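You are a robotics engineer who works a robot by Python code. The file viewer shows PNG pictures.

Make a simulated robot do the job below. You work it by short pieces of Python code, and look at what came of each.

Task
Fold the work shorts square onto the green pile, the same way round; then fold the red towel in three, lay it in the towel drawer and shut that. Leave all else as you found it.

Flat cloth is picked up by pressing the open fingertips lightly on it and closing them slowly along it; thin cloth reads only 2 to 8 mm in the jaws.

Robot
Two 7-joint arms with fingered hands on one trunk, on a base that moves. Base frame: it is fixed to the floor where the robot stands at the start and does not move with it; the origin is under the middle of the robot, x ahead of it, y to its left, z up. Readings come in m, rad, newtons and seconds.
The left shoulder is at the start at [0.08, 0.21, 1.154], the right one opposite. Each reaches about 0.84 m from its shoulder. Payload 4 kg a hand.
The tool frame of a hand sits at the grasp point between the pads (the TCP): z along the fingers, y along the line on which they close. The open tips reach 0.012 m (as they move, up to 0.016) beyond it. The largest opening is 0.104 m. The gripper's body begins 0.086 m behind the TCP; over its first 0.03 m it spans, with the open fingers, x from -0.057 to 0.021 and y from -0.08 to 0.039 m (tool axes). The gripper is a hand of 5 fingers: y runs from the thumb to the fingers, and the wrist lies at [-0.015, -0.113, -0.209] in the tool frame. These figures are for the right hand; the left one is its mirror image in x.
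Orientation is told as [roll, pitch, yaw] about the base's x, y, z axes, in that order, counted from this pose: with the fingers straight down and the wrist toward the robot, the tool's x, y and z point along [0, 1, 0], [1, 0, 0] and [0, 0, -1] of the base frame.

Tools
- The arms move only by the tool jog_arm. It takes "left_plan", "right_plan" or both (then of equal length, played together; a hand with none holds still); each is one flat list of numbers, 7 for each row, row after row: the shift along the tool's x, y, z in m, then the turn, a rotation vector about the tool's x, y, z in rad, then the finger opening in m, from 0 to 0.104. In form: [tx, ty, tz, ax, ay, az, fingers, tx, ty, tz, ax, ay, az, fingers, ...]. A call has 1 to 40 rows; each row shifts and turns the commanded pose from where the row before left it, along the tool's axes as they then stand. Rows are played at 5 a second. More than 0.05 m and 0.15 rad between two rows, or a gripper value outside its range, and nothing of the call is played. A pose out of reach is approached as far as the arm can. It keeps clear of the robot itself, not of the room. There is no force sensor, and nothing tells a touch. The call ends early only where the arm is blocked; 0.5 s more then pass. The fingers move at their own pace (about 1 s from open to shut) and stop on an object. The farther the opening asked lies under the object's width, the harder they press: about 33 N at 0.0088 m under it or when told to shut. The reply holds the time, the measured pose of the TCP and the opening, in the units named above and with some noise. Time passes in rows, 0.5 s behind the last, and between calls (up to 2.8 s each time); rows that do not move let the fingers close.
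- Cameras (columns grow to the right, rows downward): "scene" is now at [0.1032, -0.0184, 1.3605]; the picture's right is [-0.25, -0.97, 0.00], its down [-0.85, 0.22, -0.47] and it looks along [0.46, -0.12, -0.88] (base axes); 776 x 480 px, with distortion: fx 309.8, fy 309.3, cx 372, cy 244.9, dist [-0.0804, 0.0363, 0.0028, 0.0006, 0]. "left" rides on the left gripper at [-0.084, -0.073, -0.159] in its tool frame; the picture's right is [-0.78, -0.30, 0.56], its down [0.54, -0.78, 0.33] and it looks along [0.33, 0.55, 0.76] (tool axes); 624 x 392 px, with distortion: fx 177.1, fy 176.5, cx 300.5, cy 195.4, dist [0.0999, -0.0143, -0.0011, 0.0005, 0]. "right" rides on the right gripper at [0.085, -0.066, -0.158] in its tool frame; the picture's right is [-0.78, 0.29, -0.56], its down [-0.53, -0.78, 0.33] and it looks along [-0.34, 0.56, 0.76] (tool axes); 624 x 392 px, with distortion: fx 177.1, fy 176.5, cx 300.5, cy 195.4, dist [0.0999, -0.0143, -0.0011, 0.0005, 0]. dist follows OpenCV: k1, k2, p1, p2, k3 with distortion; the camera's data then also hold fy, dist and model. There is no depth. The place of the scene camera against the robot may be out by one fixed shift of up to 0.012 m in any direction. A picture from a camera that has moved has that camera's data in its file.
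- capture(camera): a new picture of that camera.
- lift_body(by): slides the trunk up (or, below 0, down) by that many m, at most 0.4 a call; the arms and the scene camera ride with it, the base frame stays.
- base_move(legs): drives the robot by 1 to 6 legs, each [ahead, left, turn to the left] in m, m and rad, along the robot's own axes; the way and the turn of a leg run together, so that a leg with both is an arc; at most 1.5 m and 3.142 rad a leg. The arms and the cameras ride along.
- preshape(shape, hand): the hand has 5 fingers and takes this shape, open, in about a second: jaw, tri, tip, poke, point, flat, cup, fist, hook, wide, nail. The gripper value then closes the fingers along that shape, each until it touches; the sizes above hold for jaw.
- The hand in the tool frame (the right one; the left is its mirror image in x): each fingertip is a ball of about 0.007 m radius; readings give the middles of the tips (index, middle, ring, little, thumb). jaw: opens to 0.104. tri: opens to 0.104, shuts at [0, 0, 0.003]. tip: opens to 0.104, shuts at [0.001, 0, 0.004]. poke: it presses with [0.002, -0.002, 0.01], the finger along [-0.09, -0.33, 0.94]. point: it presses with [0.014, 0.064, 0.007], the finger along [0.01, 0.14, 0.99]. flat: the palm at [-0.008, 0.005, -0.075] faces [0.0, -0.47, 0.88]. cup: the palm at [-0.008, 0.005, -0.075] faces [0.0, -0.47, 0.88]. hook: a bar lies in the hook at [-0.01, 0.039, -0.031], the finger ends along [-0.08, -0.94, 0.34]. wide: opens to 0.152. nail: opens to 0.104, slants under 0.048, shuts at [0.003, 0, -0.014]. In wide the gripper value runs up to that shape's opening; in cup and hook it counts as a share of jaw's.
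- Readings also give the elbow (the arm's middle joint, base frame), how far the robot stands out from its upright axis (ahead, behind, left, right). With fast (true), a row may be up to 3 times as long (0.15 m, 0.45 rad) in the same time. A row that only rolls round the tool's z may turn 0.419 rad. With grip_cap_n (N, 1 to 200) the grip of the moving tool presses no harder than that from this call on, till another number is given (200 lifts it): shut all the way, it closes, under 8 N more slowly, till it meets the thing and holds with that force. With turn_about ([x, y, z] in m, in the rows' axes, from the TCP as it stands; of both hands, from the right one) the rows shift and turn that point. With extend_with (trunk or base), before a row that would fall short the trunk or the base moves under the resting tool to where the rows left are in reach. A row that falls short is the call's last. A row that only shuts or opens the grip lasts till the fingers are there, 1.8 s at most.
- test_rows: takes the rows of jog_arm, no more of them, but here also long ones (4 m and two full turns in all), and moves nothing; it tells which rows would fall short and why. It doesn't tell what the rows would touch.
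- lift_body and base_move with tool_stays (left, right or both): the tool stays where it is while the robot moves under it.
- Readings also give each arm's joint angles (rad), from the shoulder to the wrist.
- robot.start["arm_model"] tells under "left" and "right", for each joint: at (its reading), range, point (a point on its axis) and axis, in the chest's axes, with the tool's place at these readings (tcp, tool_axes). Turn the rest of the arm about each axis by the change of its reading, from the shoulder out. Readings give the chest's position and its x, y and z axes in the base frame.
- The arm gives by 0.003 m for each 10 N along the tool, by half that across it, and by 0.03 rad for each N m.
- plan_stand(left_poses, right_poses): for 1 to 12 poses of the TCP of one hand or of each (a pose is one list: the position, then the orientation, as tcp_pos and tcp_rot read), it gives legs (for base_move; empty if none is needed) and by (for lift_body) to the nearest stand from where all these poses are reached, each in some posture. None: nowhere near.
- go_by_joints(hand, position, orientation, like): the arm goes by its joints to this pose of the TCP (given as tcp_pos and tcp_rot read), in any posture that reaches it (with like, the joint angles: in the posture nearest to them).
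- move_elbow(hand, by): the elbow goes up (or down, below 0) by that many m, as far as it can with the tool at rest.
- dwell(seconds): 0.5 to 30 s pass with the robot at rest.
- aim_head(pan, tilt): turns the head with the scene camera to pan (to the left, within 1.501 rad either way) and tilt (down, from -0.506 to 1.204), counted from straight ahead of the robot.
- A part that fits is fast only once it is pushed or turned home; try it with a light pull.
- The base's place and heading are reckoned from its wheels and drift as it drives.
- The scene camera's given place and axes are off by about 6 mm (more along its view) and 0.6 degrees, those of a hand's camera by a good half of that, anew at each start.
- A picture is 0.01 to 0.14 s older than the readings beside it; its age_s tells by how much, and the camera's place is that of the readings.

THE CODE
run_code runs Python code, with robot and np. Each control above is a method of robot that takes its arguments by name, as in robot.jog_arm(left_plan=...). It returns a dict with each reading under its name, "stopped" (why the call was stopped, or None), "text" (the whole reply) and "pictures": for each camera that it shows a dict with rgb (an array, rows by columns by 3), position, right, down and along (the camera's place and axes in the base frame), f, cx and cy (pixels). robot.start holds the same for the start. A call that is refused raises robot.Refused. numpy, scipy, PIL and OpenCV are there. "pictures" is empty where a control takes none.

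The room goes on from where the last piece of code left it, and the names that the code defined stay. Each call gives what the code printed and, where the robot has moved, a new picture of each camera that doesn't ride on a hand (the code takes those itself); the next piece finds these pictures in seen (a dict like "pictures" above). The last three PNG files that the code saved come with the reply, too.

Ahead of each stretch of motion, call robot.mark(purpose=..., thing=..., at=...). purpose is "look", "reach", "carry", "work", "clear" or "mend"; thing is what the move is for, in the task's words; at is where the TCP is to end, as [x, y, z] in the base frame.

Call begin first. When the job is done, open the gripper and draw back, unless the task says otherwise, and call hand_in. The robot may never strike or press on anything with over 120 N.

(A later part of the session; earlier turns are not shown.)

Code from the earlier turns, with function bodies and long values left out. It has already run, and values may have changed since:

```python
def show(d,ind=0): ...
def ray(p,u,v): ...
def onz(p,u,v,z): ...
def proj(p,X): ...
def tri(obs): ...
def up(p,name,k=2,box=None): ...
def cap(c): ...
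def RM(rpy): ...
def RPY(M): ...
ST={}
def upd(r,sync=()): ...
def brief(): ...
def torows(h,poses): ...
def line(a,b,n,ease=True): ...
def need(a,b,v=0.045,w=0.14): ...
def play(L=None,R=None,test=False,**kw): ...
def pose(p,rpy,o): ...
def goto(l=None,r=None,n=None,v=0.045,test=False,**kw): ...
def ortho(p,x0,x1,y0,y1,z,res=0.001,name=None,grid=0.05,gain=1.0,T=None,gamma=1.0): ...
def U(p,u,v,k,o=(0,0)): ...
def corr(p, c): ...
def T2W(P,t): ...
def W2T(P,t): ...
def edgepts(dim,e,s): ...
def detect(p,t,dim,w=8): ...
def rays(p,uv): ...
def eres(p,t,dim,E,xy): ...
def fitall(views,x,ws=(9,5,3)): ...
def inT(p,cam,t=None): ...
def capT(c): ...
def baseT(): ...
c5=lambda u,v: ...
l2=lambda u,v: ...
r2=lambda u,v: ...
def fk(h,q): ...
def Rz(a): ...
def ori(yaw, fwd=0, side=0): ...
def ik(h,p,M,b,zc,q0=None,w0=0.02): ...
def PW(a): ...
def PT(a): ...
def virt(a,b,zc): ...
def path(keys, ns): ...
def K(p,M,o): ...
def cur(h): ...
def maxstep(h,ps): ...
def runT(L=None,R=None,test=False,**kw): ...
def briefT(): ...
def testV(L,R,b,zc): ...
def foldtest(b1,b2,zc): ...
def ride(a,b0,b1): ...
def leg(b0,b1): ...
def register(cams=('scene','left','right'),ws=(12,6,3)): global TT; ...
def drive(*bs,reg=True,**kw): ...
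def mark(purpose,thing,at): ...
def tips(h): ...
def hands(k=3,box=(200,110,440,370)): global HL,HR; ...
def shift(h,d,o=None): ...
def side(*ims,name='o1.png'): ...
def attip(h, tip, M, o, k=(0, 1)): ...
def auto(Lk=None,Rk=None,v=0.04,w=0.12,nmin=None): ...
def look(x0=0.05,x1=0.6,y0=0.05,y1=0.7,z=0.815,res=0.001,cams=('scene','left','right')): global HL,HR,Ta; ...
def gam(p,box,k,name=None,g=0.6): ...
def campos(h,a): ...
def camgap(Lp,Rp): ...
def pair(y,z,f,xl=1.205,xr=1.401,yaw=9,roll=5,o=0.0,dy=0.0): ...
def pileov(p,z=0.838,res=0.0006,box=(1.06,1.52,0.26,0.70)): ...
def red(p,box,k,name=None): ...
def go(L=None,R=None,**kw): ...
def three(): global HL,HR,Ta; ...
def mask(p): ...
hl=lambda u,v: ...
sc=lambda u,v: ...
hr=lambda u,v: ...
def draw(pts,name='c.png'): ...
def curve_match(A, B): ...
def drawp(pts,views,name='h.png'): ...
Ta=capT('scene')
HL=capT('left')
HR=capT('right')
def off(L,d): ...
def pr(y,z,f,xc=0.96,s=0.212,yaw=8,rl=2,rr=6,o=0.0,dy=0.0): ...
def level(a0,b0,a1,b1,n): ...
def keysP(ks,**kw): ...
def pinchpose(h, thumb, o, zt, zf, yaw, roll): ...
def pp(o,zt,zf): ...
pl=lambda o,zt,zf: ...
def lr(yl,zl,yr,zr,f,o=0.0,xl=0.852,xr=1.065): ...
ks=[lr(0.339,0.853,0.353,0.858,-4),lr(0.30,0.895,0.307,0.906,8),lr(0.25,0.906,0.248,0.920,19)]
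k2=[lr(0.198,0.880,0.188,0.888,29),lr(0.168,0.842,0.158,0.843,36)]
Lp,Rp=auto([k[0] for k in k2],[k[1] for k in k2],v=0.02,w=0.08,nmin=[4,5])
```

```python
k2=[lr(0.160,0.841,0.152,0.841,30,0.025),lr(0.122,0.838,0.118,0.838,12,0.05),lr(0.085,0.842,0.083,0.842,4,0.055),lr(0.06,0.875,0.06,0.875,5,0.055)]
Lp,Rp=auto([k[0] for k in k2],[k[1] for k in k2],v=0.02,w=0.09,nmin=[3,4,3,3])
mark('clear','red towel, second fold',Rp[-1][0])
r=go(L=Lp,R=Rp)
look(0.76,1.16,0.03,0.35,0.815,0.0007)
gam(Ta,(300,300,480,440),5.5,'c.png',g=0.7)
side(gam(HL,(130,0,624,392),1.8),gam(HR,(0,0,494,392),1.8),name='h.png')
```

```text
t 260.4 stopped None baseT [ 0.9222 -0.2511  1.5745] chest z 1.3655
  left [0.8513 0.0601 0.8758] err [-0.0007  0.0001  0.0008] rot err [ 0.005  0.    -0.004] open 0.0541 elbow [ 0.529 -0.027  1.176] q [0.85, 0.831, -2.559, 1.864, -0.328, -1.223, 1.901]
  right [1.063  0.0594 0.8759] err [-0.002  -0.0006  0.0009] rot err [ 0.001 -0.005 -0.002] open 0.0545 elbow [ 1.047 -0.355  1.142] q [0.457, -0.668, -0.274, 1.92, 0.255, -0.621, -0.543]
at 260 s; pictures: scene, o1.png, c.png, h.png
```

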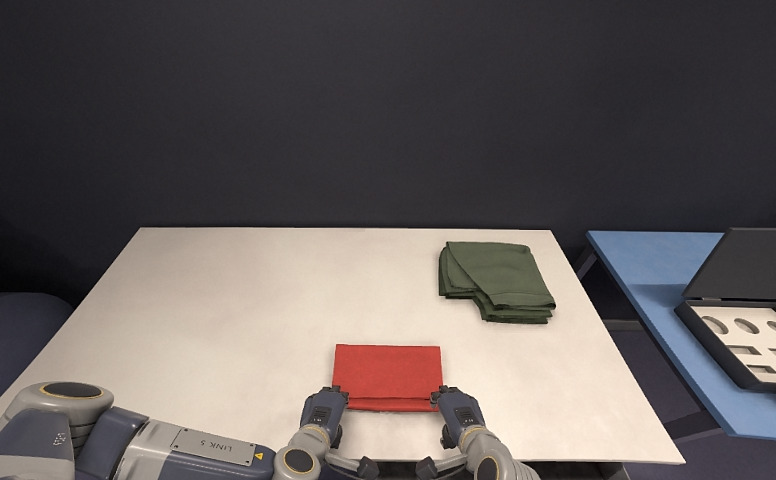

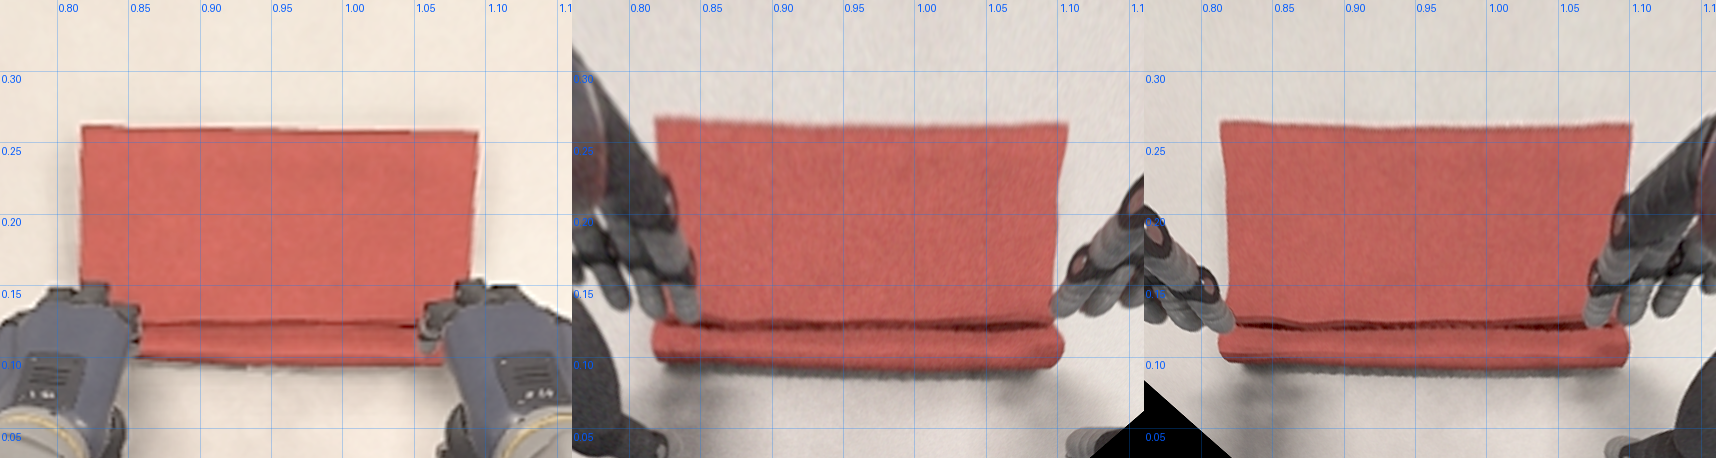

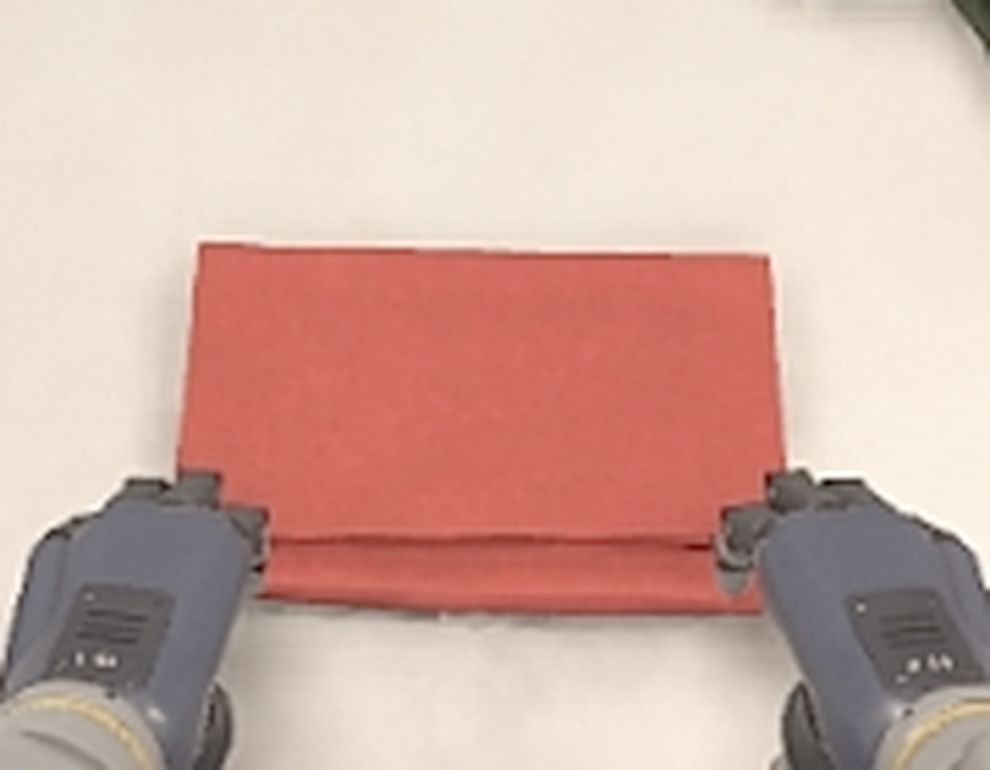

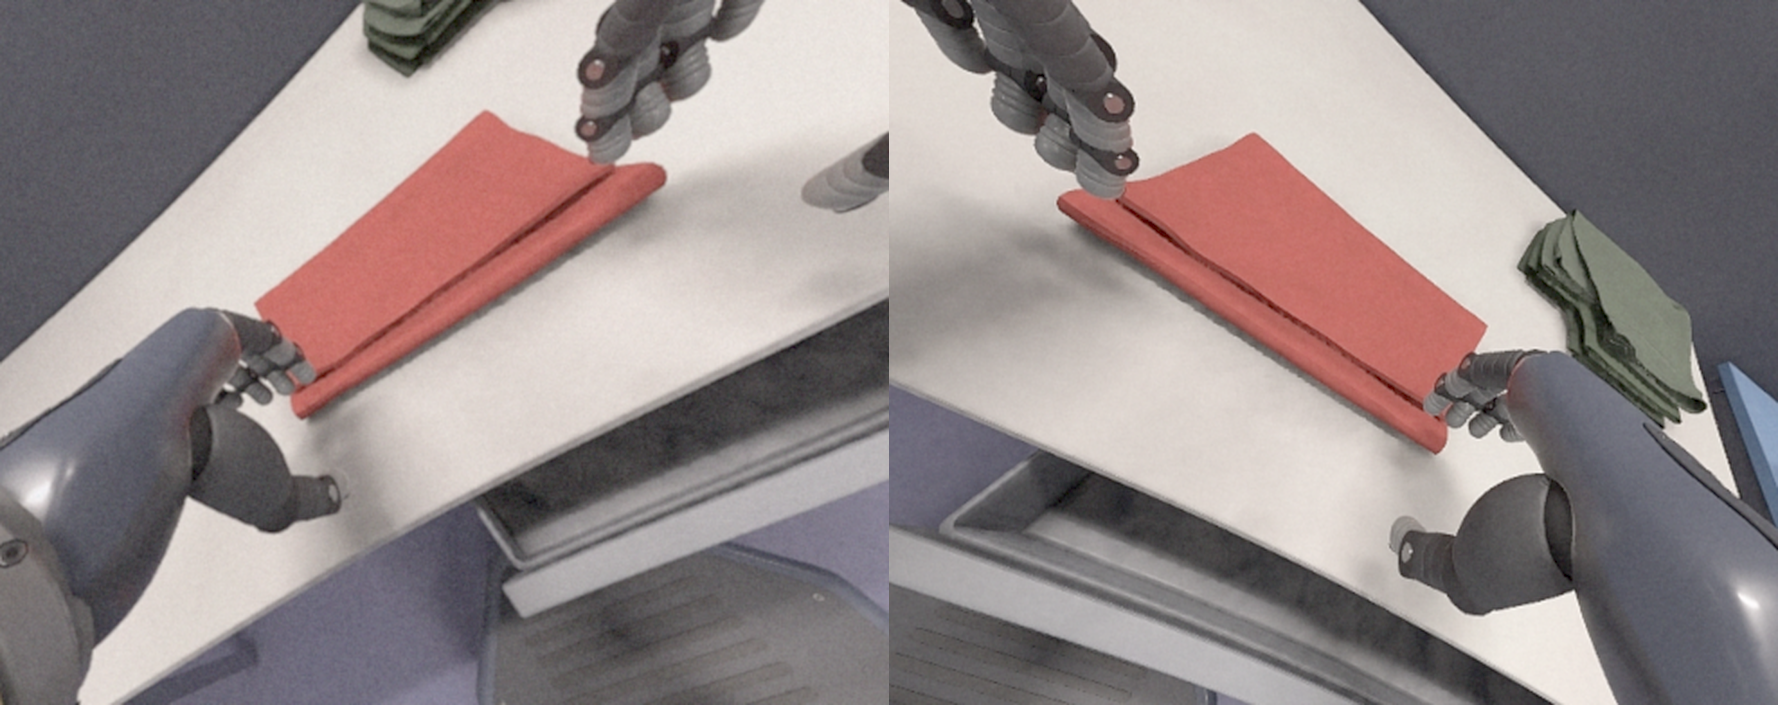

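```python
am=robot.start['arm_model']['right']
print([ (np.round(j['range'],2).tolist()) for j in (am['joints'] if 'joints' in am else am)] if not isinstance(am,dict) or 'joints' in am else am)
HR=capT('right');HL=capT('left')
side(gam(HL,(0,0,624,392),1.5),gam(HR,(0,0,624,392),1.5),name='h.png')
print({k:v for k,v in ST.items() if 'stand' in k or 'out' in k})
```

```text
{'at': [0.19495, -0.07522, 0.03176, 2.1588, 0.1391, -1.45176, -0.20141], 'range': [[-1.8675, 1.8675], [-1.15192, 2.16421], [-2.56563, 2.56563], [0.03491, 2.56563], [-2.86234, 2.86234], [-2.00713, 2.00713], [-3.00197, 3.00197]], 'point': [[0.0779, -0.2098, 0.0703], [0.078, -0.2098, 0.0003], [0.0716, -0.2085, -0.0895], [0.037, -0.201, -0.2975], [0.1089, -0.2174, -0.2328], [0.282, -0.2571, -0.1324], [0.3242, -0.2571, -0.1883]], 'axis': [[0.0017, -0.0002, -1.0], [-0.1937, -0.9811, -0.0001], [-0.072, 0.0144, -0.9973], [-0.2246, -0.9744, 0.0022], [0.8485, -0.1945, 0.4921], [-0.156, -0.9806, -0.1185], [0.6028, 0.0005, -0.7979]], 'slides': [False, False, False, False, False, False, False], 'tcp': [0.3957, -0.2421, -0.3415], 'tool_axes': [[-0.0036, 1.0, -0.0021], [1.0, 0.0036, 0.0012], [0.0012, -0.0021, -1.0]]}
{'stands out': [0.38, 0.27, 0.46, 0.3], "left joints allow a turn about the tool's z of": [0.0, -3.142], "right joints allow a turn about the tool's z of": [0.0, -2.269], 'left hand out of reach, approached as far as the arm can': "row 3 (row 3: the arm would meet the robot's body; short by 0.005 m and 0.017 rad)"}
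at 260 s; pictures: h.png
```

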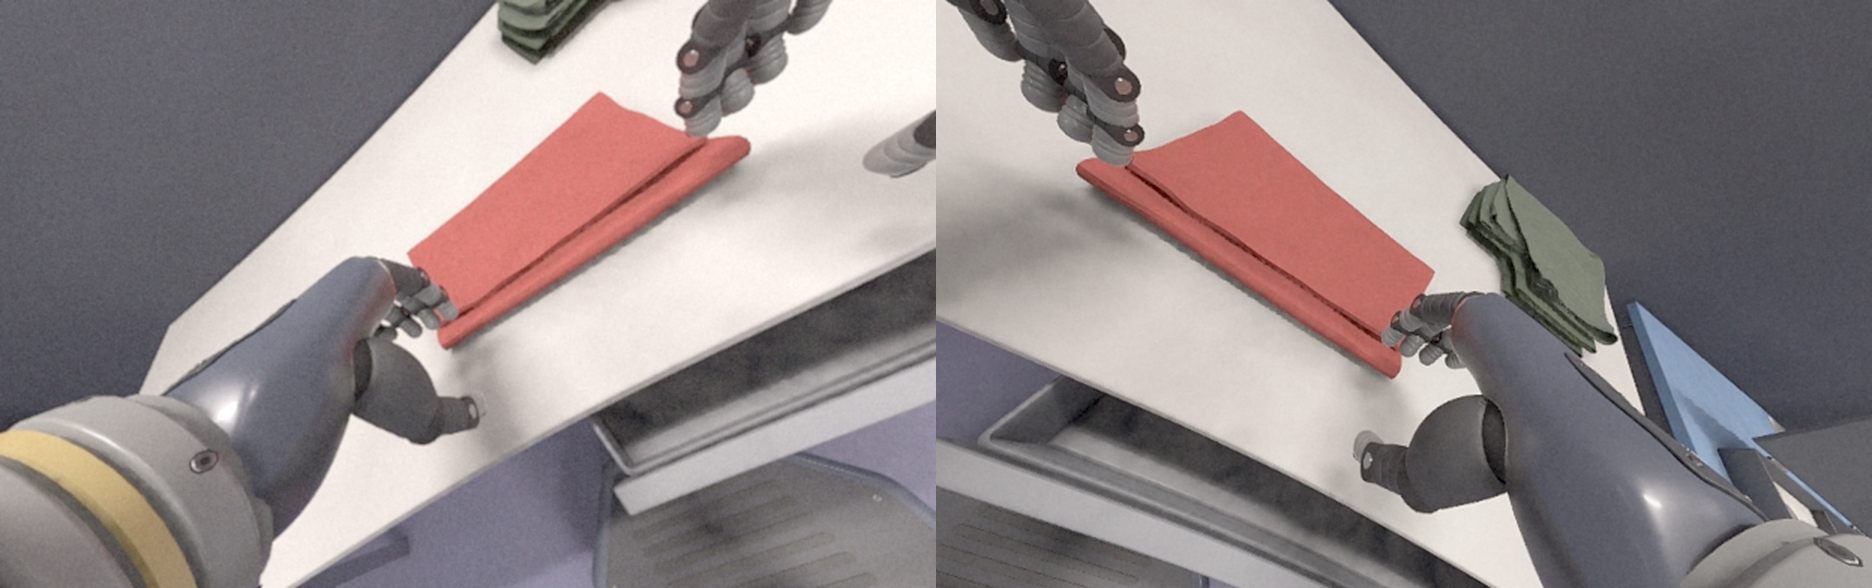

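```python
for b,zc in (([0.93,-0.42,np.pi/2],1.22),([0.93,-0.42,np.pi/2],1.365),([0.88,-0.42,np.pi/2],1.25)):
  for f in (15,30,45):
    ks=[K([1.18,-0.11,0.80],ori(90,f),0.03),K([1.18,-0.09,0.73],ori(90,f),0.03),K([1.18,-0.25,0.73],ori(90,f),0.),K([1.18,-0.395,0.73],ori(90,f),0.)]
    print(b,zc,f,end=' ');r=testV(None,ks,b,zc)
    q,e,P=ik('right',ks[-1][0],ks[-1][1],b,zc);print('   ',q.round(2),round(e,4),P[3].round(2))
```

```text
[0.93, -0.42, 1.5707963267948966] 1.22 15 right hand would fall short: row 4 (row 4: the arm would meet the robot's body; short by 0.106 m and 0.0 rad; another posture of the arm reaches the last pose; with extend_with the robot looks for a place from which the rows are in reach)

    [ 0.93 -0.87  0.84  1.6   1.53 -1.52 -2.19] 0.0001 [ 0.94 -0.47  1.04]
[0.93, -0.42, 1.5707963267948966] 1.22 30 every row is in reach

    [ 0.78 -0.82  0.92  1.32  1.76 -1.69 -2.35] 0.0001 [ 0.97 -0.49  1.02]
[0.93, -0.42, 1.5707963267948966] 1.22 45 every row is in reach

    [ 0.57 -0.75  0.97  0.98  1.97 -1.86 -2.52] 0.0001 [ 1.01 -0.51  1.01]
[0.93, -0.42, 1.5707963267948966] 1.365 15 every row is in reach

    [ 0.71 -0.59  0.88  0.96  1.51 -1.35 -2.54] 0.0001 [ 1.01 -0.47  1.12]
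[0.93, -0.42, 1.5707963267948966] 1.365 30 every row is in reach

    [-0.22 -0.71 -0.01  0.48  0.22  1.4   0.05] 0.0001 [ 1.19 -0.55  1.15]
[0.93, -0.42, 1.5707963267948966] 1.365 45 right hand would fall short: row 4 (row 4: joint 4 at its end (1 is at the shoulder); short by 0.085 m and 0.0 rad; the last pose is in reach with the trunk moved by -0.1 m; with extend_with the robot looks for a place from which the rows are in reach)

    [-0.2  -0.52 -0.12  0.08  0.32  1.76  0.07] 0.0158 [ 1.18 -0.5   1.11]
[0.88, -0.42, 1.5707963267948966] 1.25 15 every row is in reach

    [ 0.72 -0.76  0.92  1.45  1.54 -1.46 -2.16] 0.0 [ 0.94 -0.49  1.04]
[0.88, -0.42, 1.5707963267948966] 1.25 30 every row is in reach

    [ 0.56 -0.7   1.04  1.14  1.76 -1.65 -2.35] 0.0001 [ 0.97 -0.5   1.03]
[0.88, -0.42, 1.5707963267948966] 1.25 45 every row is in reach

    [ 0.3  -0.65  1.15  0.76  1.97 -1.85 -2.55] 0.0001 [ 1.02 -0.52  1.02]
at 260 s; pictures: scene
```

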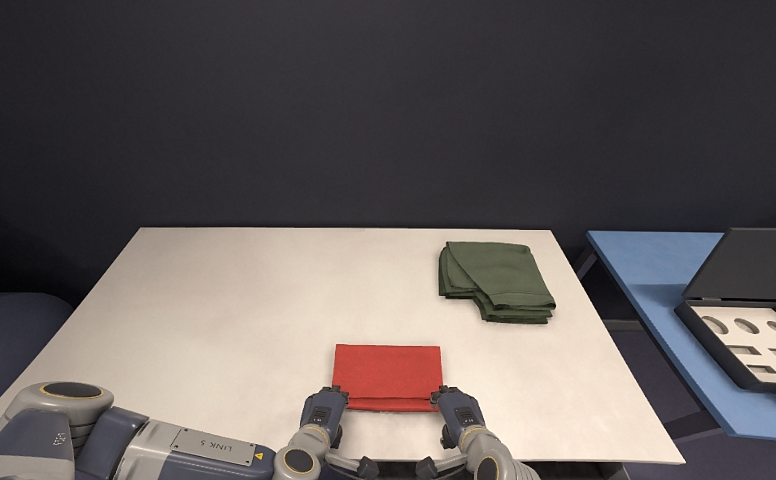

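```python
mark('reach','handle of the towel drawer',[1.07,-0.11,0.876])
r=drive([0.922,-0.42,90.2],reg=False)
r=robot.aim_head(pan=0,tilt=1.1);upd(r)
register();briefT()
Ta=capT('scene');HL=capT('left');HR=capT('right')
gam(Ta,(280,150,700,420),3,'c.png',g=0.7)
side(gam(HL,(0,0,624,392),1.5),gam(HR,(0,0,624,392),1.5),name='h.png')
```

```text
legs [[-0.169, 0.001, -0.0]] stopped None odo baseT [ 0.9211 -0.4251  1.5725]
register: change [-0.0036 -0.0046  0.0018] n [[69, 35, 69, 32], [12, 0, 52, 18], [12, 17, 21, 0]] med 0.308
baseT [ 0.924  -0.4228  1.5747] 90.2
t 263.8 stopped None baseT [ 0.924  -0.4228  1.5747] chest z 1.365
  left [ 0.8536 -0.1088  0.8756] err [-0.0002 -0.0033  0.001 ] rot err [-0.003  0.     0.   ] open 0.0541 elbow [ 0.531 -0.198  1.175] q [0.85, 0.831, -2.557, 1.866, -0.328, -1.223, 1.899]
  right [ 1.065  -0.1089  0.8753] err [-0.0005 -0.0034  0.0009] rot err [-0.002  0.    -0.   ] open 0.0545 elbow [ 1.061 -0.527  1.14 ] q [0.407, -0.66, -0.258, 1.92, 0.229, -0.613, -0.483]
at 264 s; pictures: scene, c.png, h.png
```

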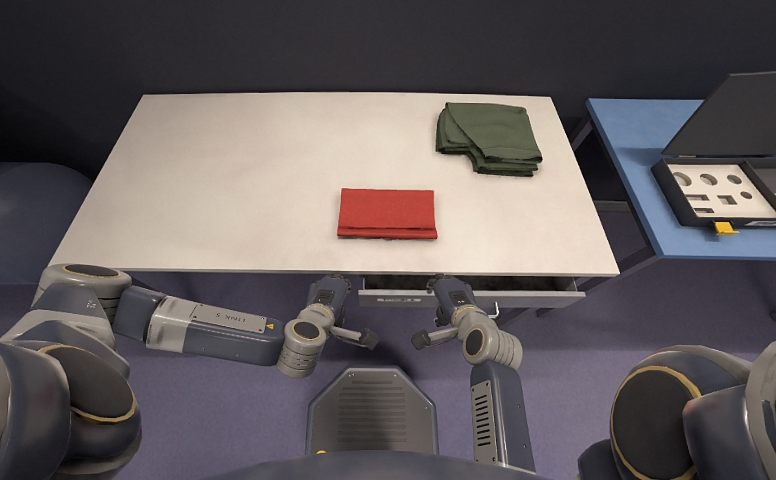

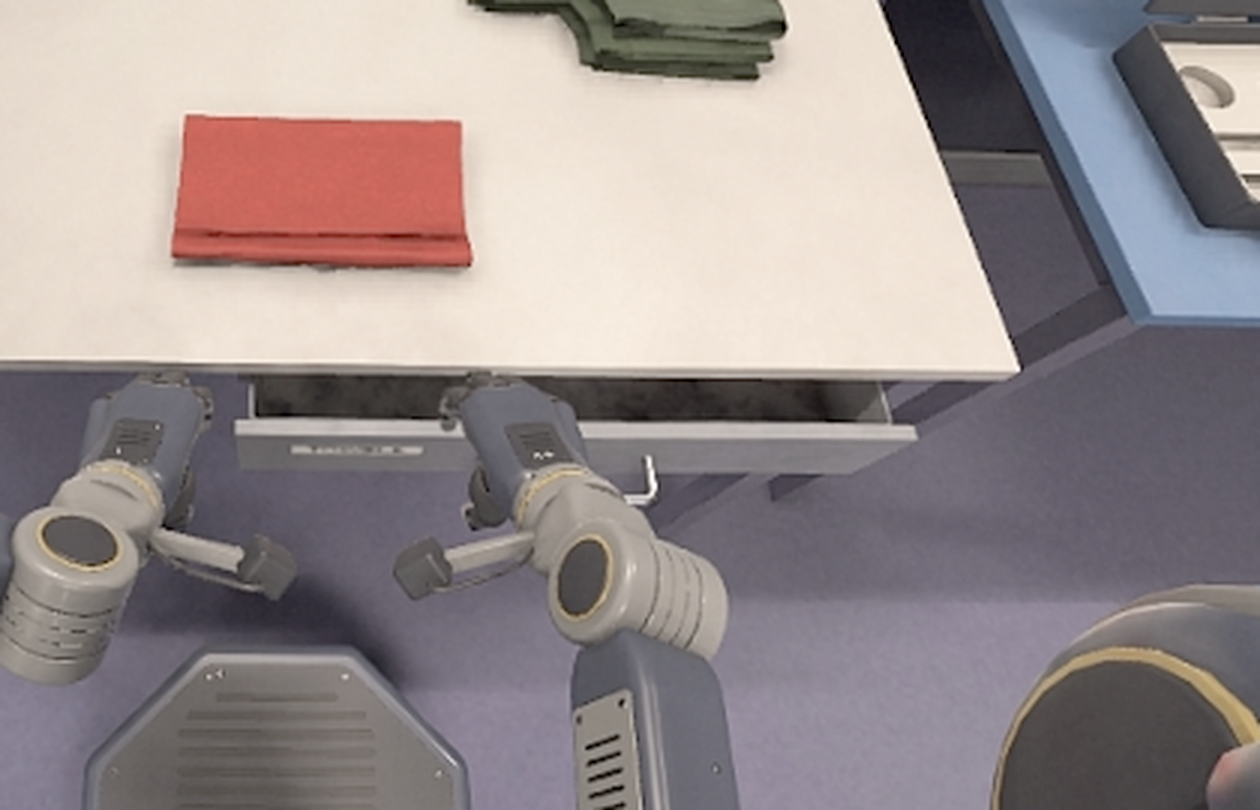

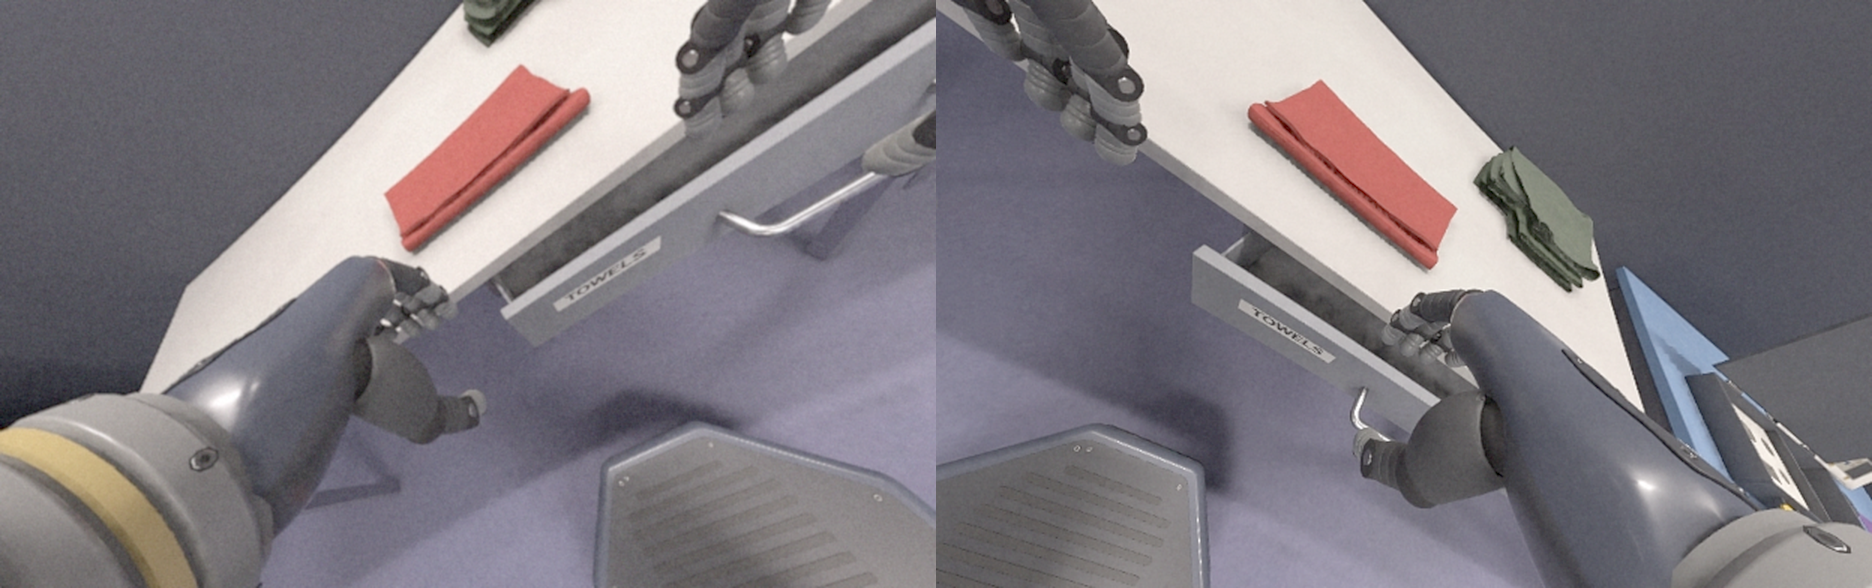

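```python
print('left post base',tri([U(HL,721,214,1.5),U(HR,428,390,1.5)]))
print('left bend',tri([U(HL,762,229,1.5),U(HR,418,416,1.5)]))
print('front top-left outer corner',tri([U(HL,508,321,1.5),U(HR,1193-936,254,1.5),U(Ta,236,434,3,(280,150))]))
# bar: planes through the bar seen from left cam and scene
def plane(p,a,b):
    o,d1=ray(*a);_,d2=ray(*b);n=np.cross(d1,d2);return o,n/np.linalg.norm(n)
for u,v in((800,217),(840,194),(872,177)):
    o,d=ray(*U(HL,u,v,1.5));o2,d2=ray(*U(Ta,636,499,3,(280,150)))
    A=np.array([[d[1],-d2[1]],[d[2],-d2[2]]]);t=np.linalg.solve(A,(o2-o)[1:]);print('bar',o+t[0]*d,o2+t[1]*d2)
o2,d2=ray(*U(Ta,648,457,3,(280,150)));print('right post base at z .731',o2+d2*(0.731-o2[2])/d2[2])
side(gam(HL,(450,80,624,190),5),gam(HR,(240,230,330,320),6.1),name='h.png')
```

```text
left post base (array([ 1.1135, -0.0592,  0.7163]), [0.0007522418560178838, 0.0007522418560178074])
left bend (array([ 1.1112, -0.0947,  0.7252]), [0.0002061804282425174, 0.00020618042824247036])
front top-left outer corner (array([ 0.8807, -0.0516,  0.758 ]), [0.003172427536889744, 0.0012909122794752547, 0.002519697941382472])
bar [ 1.1401 -0.0972  0.713 ] [ 1.2515 -0.0972  0.713 ]
bar [ 1.1643 -0.0985  0.7183] [ 1.2495 -0.0985  0.7183]
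bar [ 1.1914 -0.0963  0.7098] [ 1.2528 -0.0963  0.7098]
right post base at z .731 [ 1.2622 -0.062   0.731 ]
at 264 s; pictures: h.png
```

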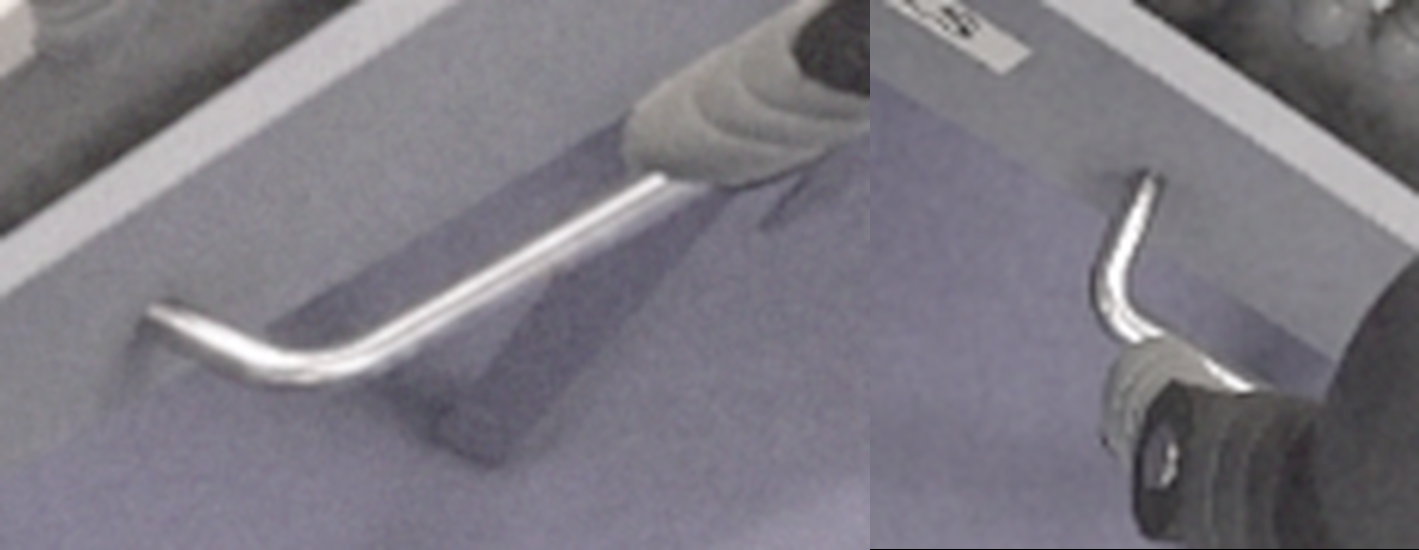

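```python
Mh=ori(90,28,0)
_,Rp=auto(None,[K([1.14,-0.102,0.83],ori(91,20,1),0.04),K([1.166,-0.098,0.77],Mh,0.035)],v=0.025,w=0.09,nmin=[4,4])
mark('reach','handle of the towel drawer',[1.166,-0.097,0.714])
r=go(R=Rp)
Ta=capT('scene');HL=capT('left');HR=capT('right')
side(gam(HL,(424,60,624,220),4),gam(HR,(200,180,400,340),4),name='h.png');print(tips('right'))
```

```text
t 265.8 stopped None baseT [ 0.924  -0.4228  1.5747] chest z 1.365
  left [ 0.8541 -0.1089  0.8757] err [ 0.0003 -0.0034  0.0011] rot err [-0.003  0.002  0.   ] open 0.0541 elbow [ 0.531 -0.198  1.175] q [0.852, 0.831, -2.557, 1.866, -0.328, -1.223, 1.899]
  right [ 1.1661 -0.101   0.7713] err [ 0.0001 -0.003   0.0013] rot err [-0.005  0.004  0.002] open 0.0358 elbow [ 1.241 -0.491  1.127] q [-0.637, -0.593, 0.232, 1.229, 0.73, 0.525, -0.335]
[[ 1.1596 -0.0771  0.7796]
 [ 1.1769 -0.0774  0.7794]
 [ 1.1943 -0.0788  0.7829]
 [ 1.2099 -0.0825  0.7952]
 [ 1.1663 -0.1222  0.7562]]
at 266 s; pictures: scene, h.png
```

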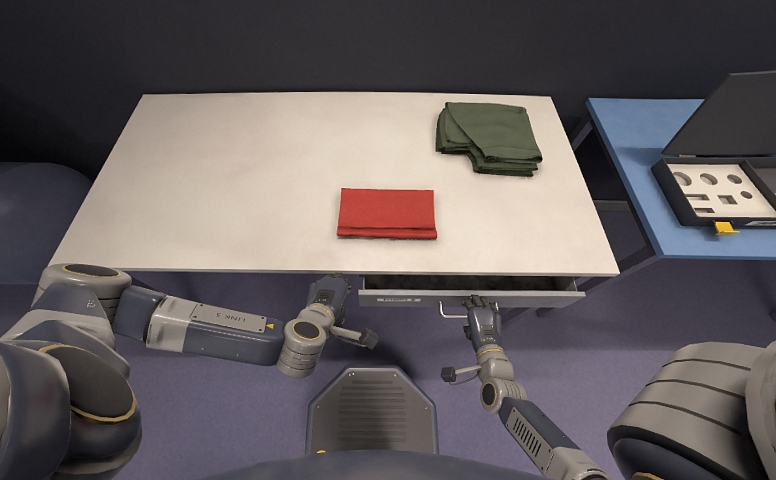

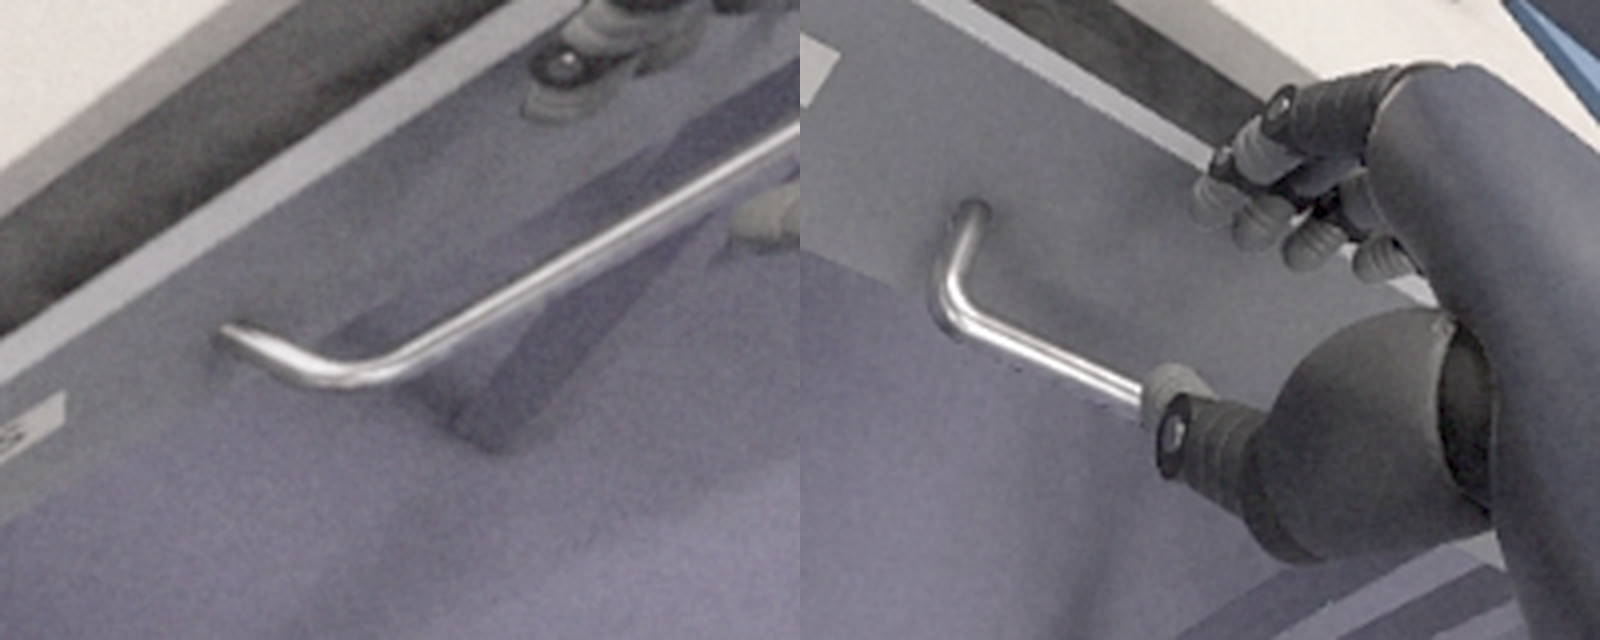

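```python
oL=(424,60);oR=(200,180)
print('post',tri([U(HL,228,338,4,oL),U(HR,972-800,215,4,oR)]))
BL=[U(HL,u,v,4,oL) for u,v in((380,370),(500,305),(650,222),(790,140))]
BR=[U(HR,u-800,v,4,oR) for u,v in((1000,338),(1070,370),(1135,398))]
for a in BR:
    o,d=ray(*a)
    for b in BL[1:3]:
        o2,d2=ray(*b);A=np.array([[d[1],-d2[1]],[d[2],-d2[2]]]);t=np.linalg.solve(A,(o2-o)[1:]);print('bar',o+t[0]*d)
gam(Ta,(420,280,510,340),10,'c.png',g=0.7)
o2,d2=ray(Ta,455,316.3)
for a in BR:
    o,d=ray(*a);A=np.array([[d[1],-d2[1]],[d[2],-d2[2]]]);t=np.linalg.solve(A,(o2-o)[1:]);print('bar S',o+t[0]*d)
```

```text
post (array([ 1.1127, -0.0599,  0.7143]), [0.0002652250349063358, 0.0002652250349062746])
bar [ 1.133  -0.0978  0.7151]
bar [ 1.1327 -0.0985  0.716 ]
bar [ 1.1572 -0.0976  0.7146]
bar [ 1.1567 -0.0983  0.7155]
bar [ 1.1803 -0.0981  0.7159]
bar [ 1.1798 -0.0987  0.7167]
bar S [ 1.132  -0.0999  0.7179]
bar S [ 1.1557 -0.0998  0.7175]
bar S [ 1.1787 -0.1001  0.7185]
at 266 s; pictures: c.png
```

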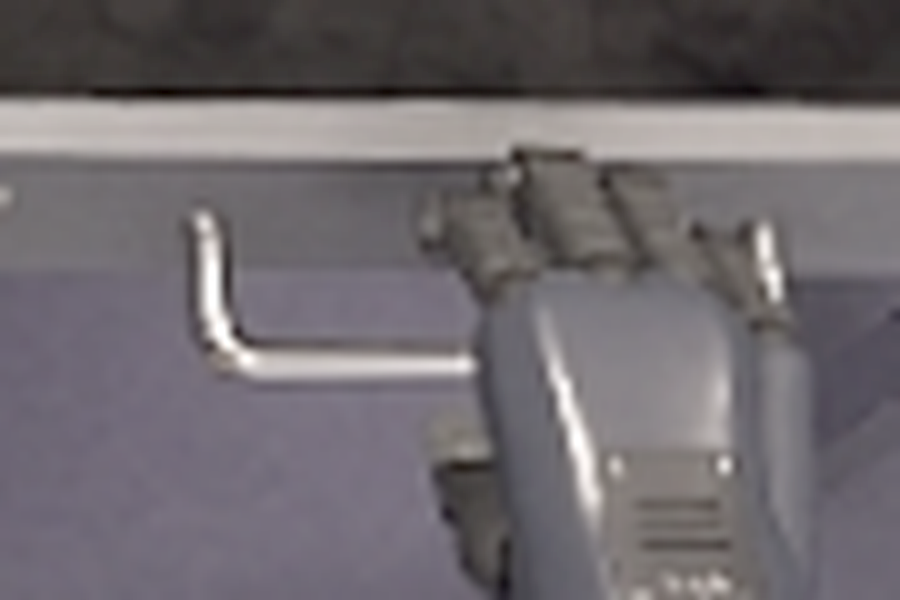

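```python
g=K([1.166,-0.0935,0.708],Mh,0.033)
_,Rp=auto(None,[g],v=0.02,nmin=[5])
Rp+=[K(g[0],Mh,0.016),K(g[0],Mh,0.0),K(g[0],Mh,0.0)]
PP=line(Rp[-1],K([1.166,-0.3935,0.708],Mh,0.0),15)
r=runT(None,Rp+PP,test=True)
r=go(R=Rp,grip_cap_n=20)
HL=capT('left');HR=capT('right')
side(gam(HL,(424,60,624,220),4),gam(HR,(200,150,400,310),4),name='h.png');print(tips('right'))
```

```text
None (np.float64(0.025), np.float64(0.0))
every row is in reach
right fingertips at the last pose, as now bent (base frame): [[0.445, -0.161, 0.716], [0.462, -0.16, 0.716], [0.479, -0.16, 0.719], [0.494, -0.162, 0.731], [0.455, -0.206, 0.693]]
t 268.8 stopped None baseT [ 0.9241 -0.4227  1.5747] chest z 1.365
  left [ 0.8541 -0.1088  0.8757] err [ 0.0003 -0.0033  0.0011] rot err [-0.003  0.002  0.   ] open 0.0541 elbow [ 0.531 -0.198  1.175] q [0.852, 0.831, -2.559, 1.868, -0.328, -1.225, 1.899]
  right [ 1.1663 -0.095   0.7098] err [ 0.0003 -0.0015  0.0018] rot err [-0.005 -0.002 -0.002] open 0.0156 elbow [ 1.231 -0.442  1.099] q [-0.801, -0.417, 0.3, 0.86, 0.688, 0.695, -0.211]
[[ 1.1608 -0.0811  0.714 ]
 [ 1.1772 -0.0795  0.7137]
 [ 1.1933 -0.0809  0.717 ]
 [ 1.2108 -0.0895  0.7273]
 [ 1.1652 -0.1013  0.7067]]
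at 269 s; pictures: scene, h.png
```

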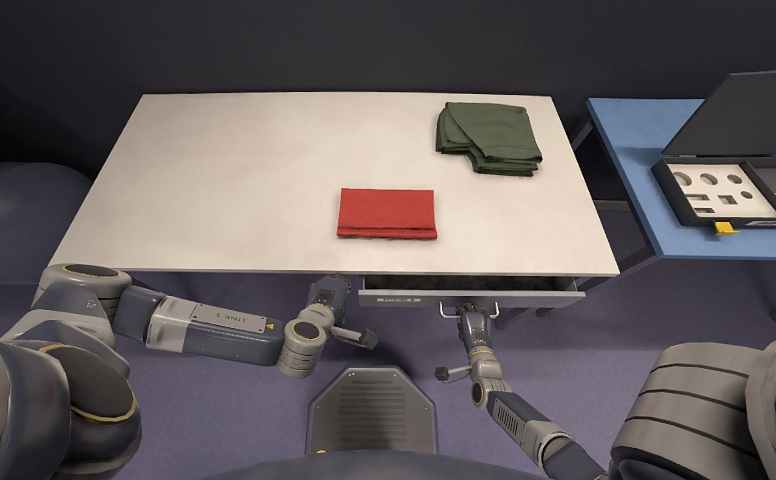

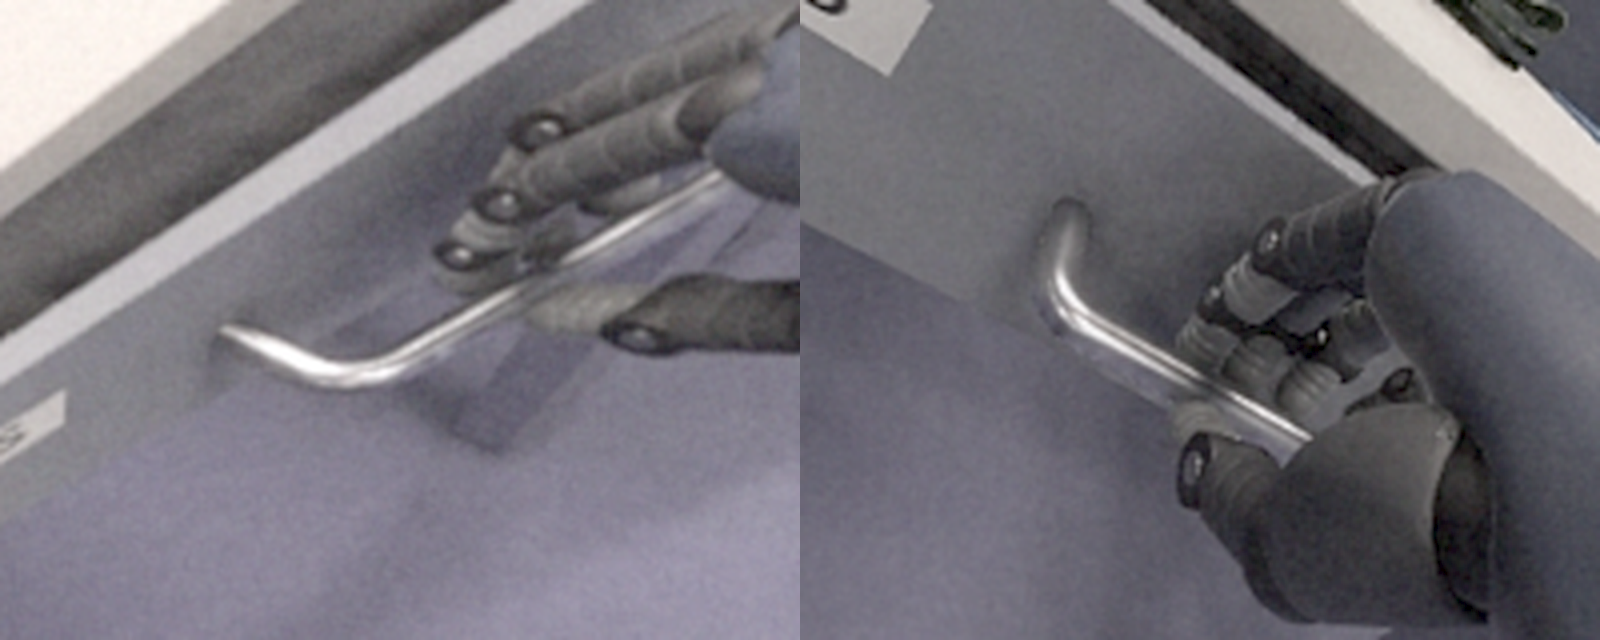

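```python
mark('work','towel drawer, pull open',PP[-1][0])
r=go(R=PP)
Ta=capT('scene');HL=capT('left');HR=capT('right')
gam(Ta,(280,150,700,480),2.6,'c.png',g=0.7)
side(gam(HL,(0,0,624,392),1.5),gam(HR,(0,0,624,392),1.5),name='h.png');print(tips('right'))
```

```text
t 272.3 stopped None baseT [ 0.924  -0.4228  1.5747] chest z 1.3652
  left [ 0.854  -0.1091  0.8757] err [ 0.0002 -0.0036  0.0011] rot err [-0.003  0.002  0.   ] open 0.0541 elbow [ 0.531 -0.198  1.175] q [0.85, 0.831, -2.557, 1.866, -0.328, -1.223, 1.899]
  right [ 1.1668 -0.3942  0.7095] err [ 0.0008 -0.0007  0.0015] rot err [-0.008 -0.005  0.   ] open 0.0137 elbow [ 1.196 -0.517  1.129] q [-0.3, -0.604, -0.339, 0.321, 0.616, 1.461, -0.016]
[[ 1.1591 -0.3799  0.7122]
 [ 1.1777 -0.3787  0.7134]
 [ 1.1938 -0.3802  0.7168]
 [ 1.2091 -0.3894  0.7258]
 [ 1.1651 -0.4002  0.7058]]
at 272 s; pictures: scene, c.png, h.png
```

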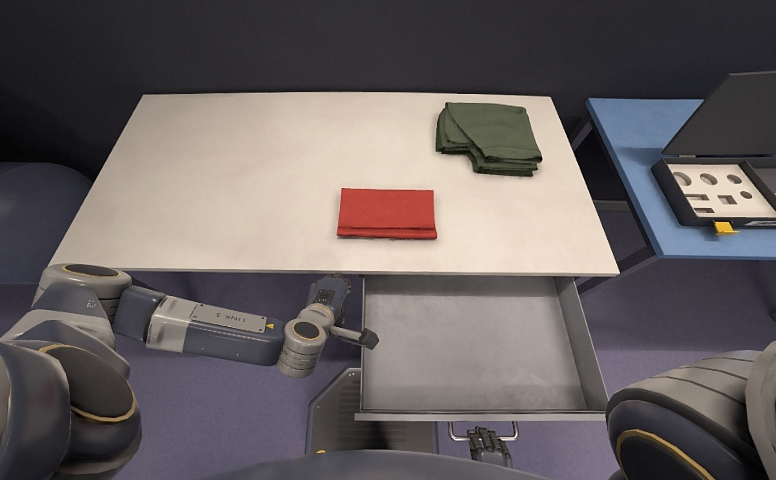

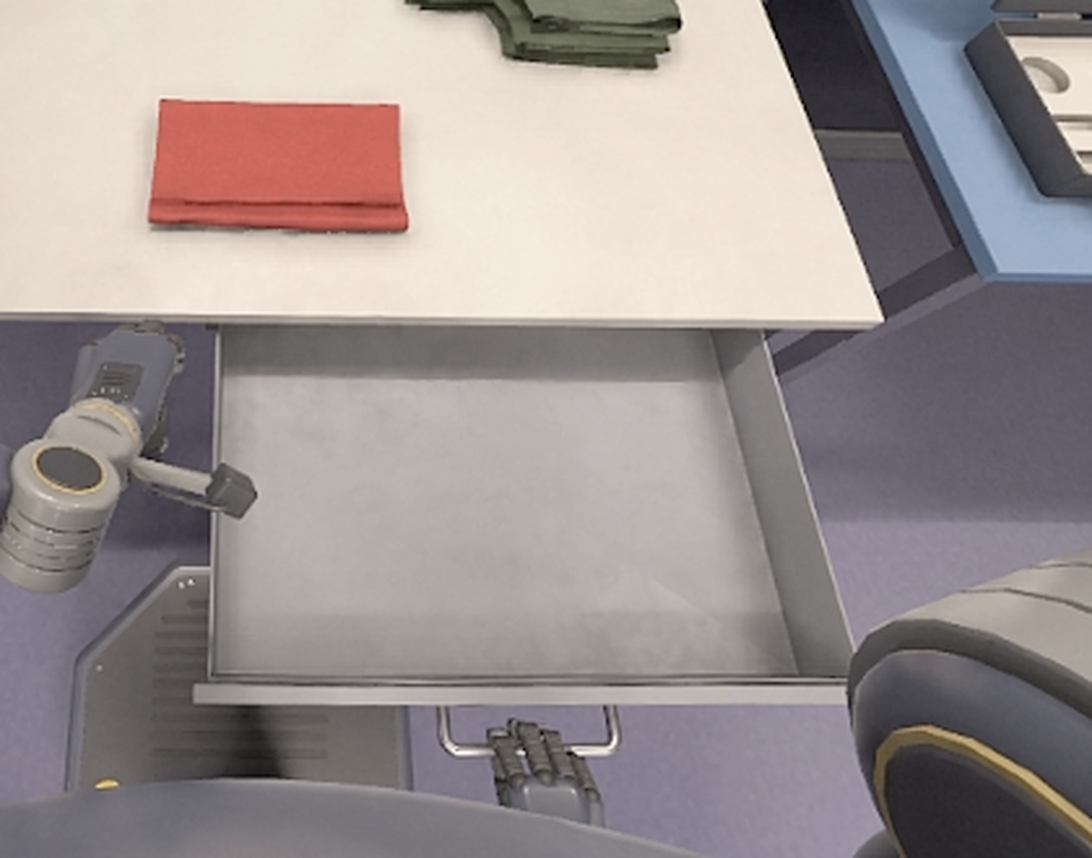

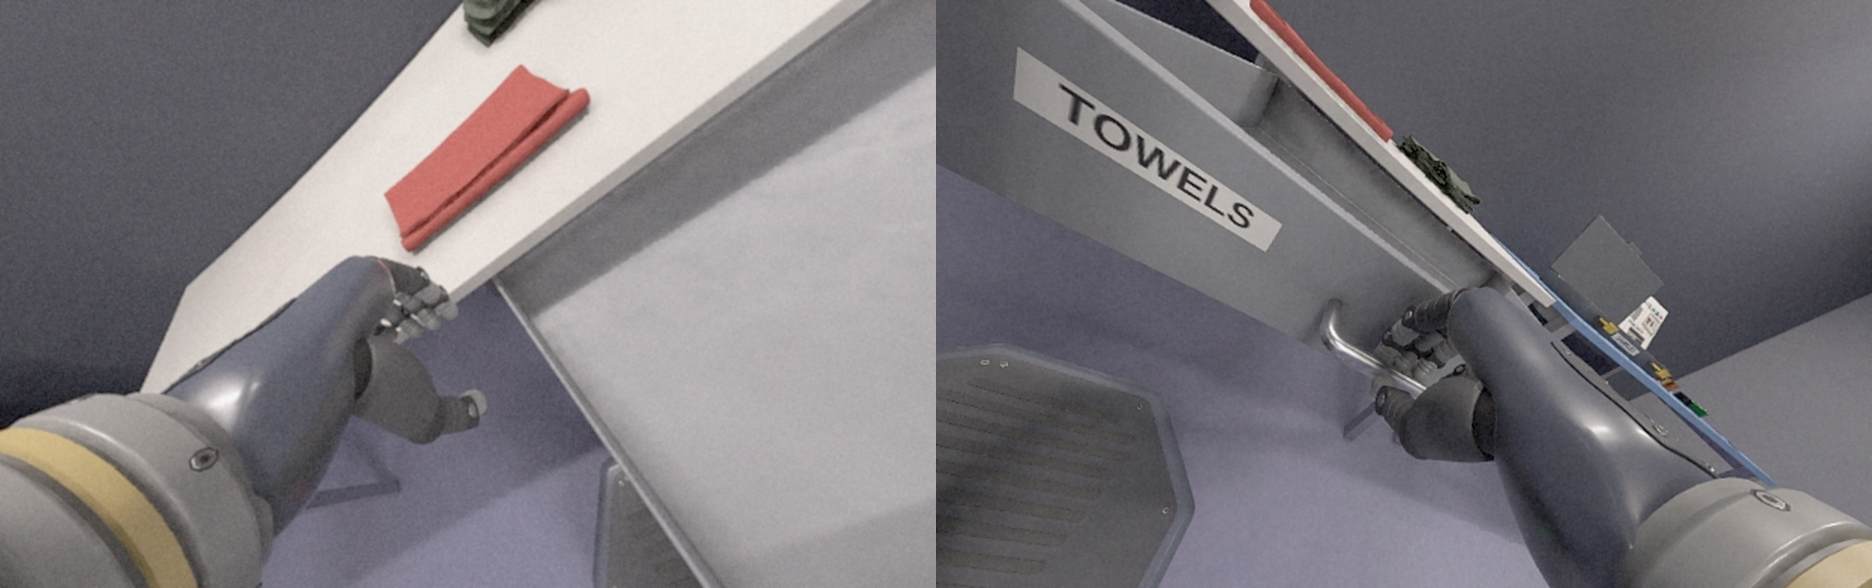

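```python
g=cur('right')
Rk=[K(g[0]+[0,-0.002,0],Mh,0.033),K(g[0]+[0,-0.004,0.075],Mh,0.033),K([1.16,-0.33,0.845],ori(90,24,2),0.04),K([1.125,-0.15,0.90],ori(93,14,4),0.05),K([1.08,0.08,0.96],ori(95,2,5),0.055),K([1.059,0.245,0.995],ori(95,-8,5),0.055)]
l0=cur('left')
Lk=[l0,l0,l0,K([0.853,-0.06,0.895],ori(84,4,-4),0.055),K([0.853,0.10,0.96],ori(85,-1,-5),0.055),K([0.853,0.25,0.995],ori(85,-8,-5),0.055)]
Lp,Rp=auto(Lk,Rk,v=0.04,w=0.1,nmin=[3,3,3,4,5,5])
print(len(Lp),camgap(Lp,Rp))
r=runT(Lp,Rp,test=True)
```

```text
26 [0.427 0.428 0.429 0.422 0.408 0.397 0.378 0.345 0.311 0.281 0.251 0.222 0.195 0.172 0.153 0.139 0.128 0.119 0.111 0.103 0.095 0.088 0.08  0.073 0.069 0.067]
(np.float64(0.0404), np.float64(0.032)) (np.float64(0.0449), np.float64(0.046))
right hand would fall short: row 18, 19, 20, 21, 22, 23, 24, 25, 26 (row 18: joint 1, 5 at its end (1 is at the shoulder); short by 0.021 m and 0.017 rad; another posture of the arm reaches the last pose; with extend_with the robot looks for a place from which the rows are in reach)
left fingertips at the last pose, as now bent (base frame): [[0.095, 0.463, 0.989], [0.078, 0.463, 0.988], [0.061, 0.464, 0.989], [0.045, 0.468, 1.001], [0.089, 0.395, 0.999]]
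right fingertips at the last pose, as now bent (base frame): [[0.285, 0.454, 0.992], [0.303, 0.458, 0.99], [0.318, 0.462, 0.993], [0.336, 0.462, 1.004], [0.295, 0.435, 0.997]]
at 272 s; pictures: scene
```

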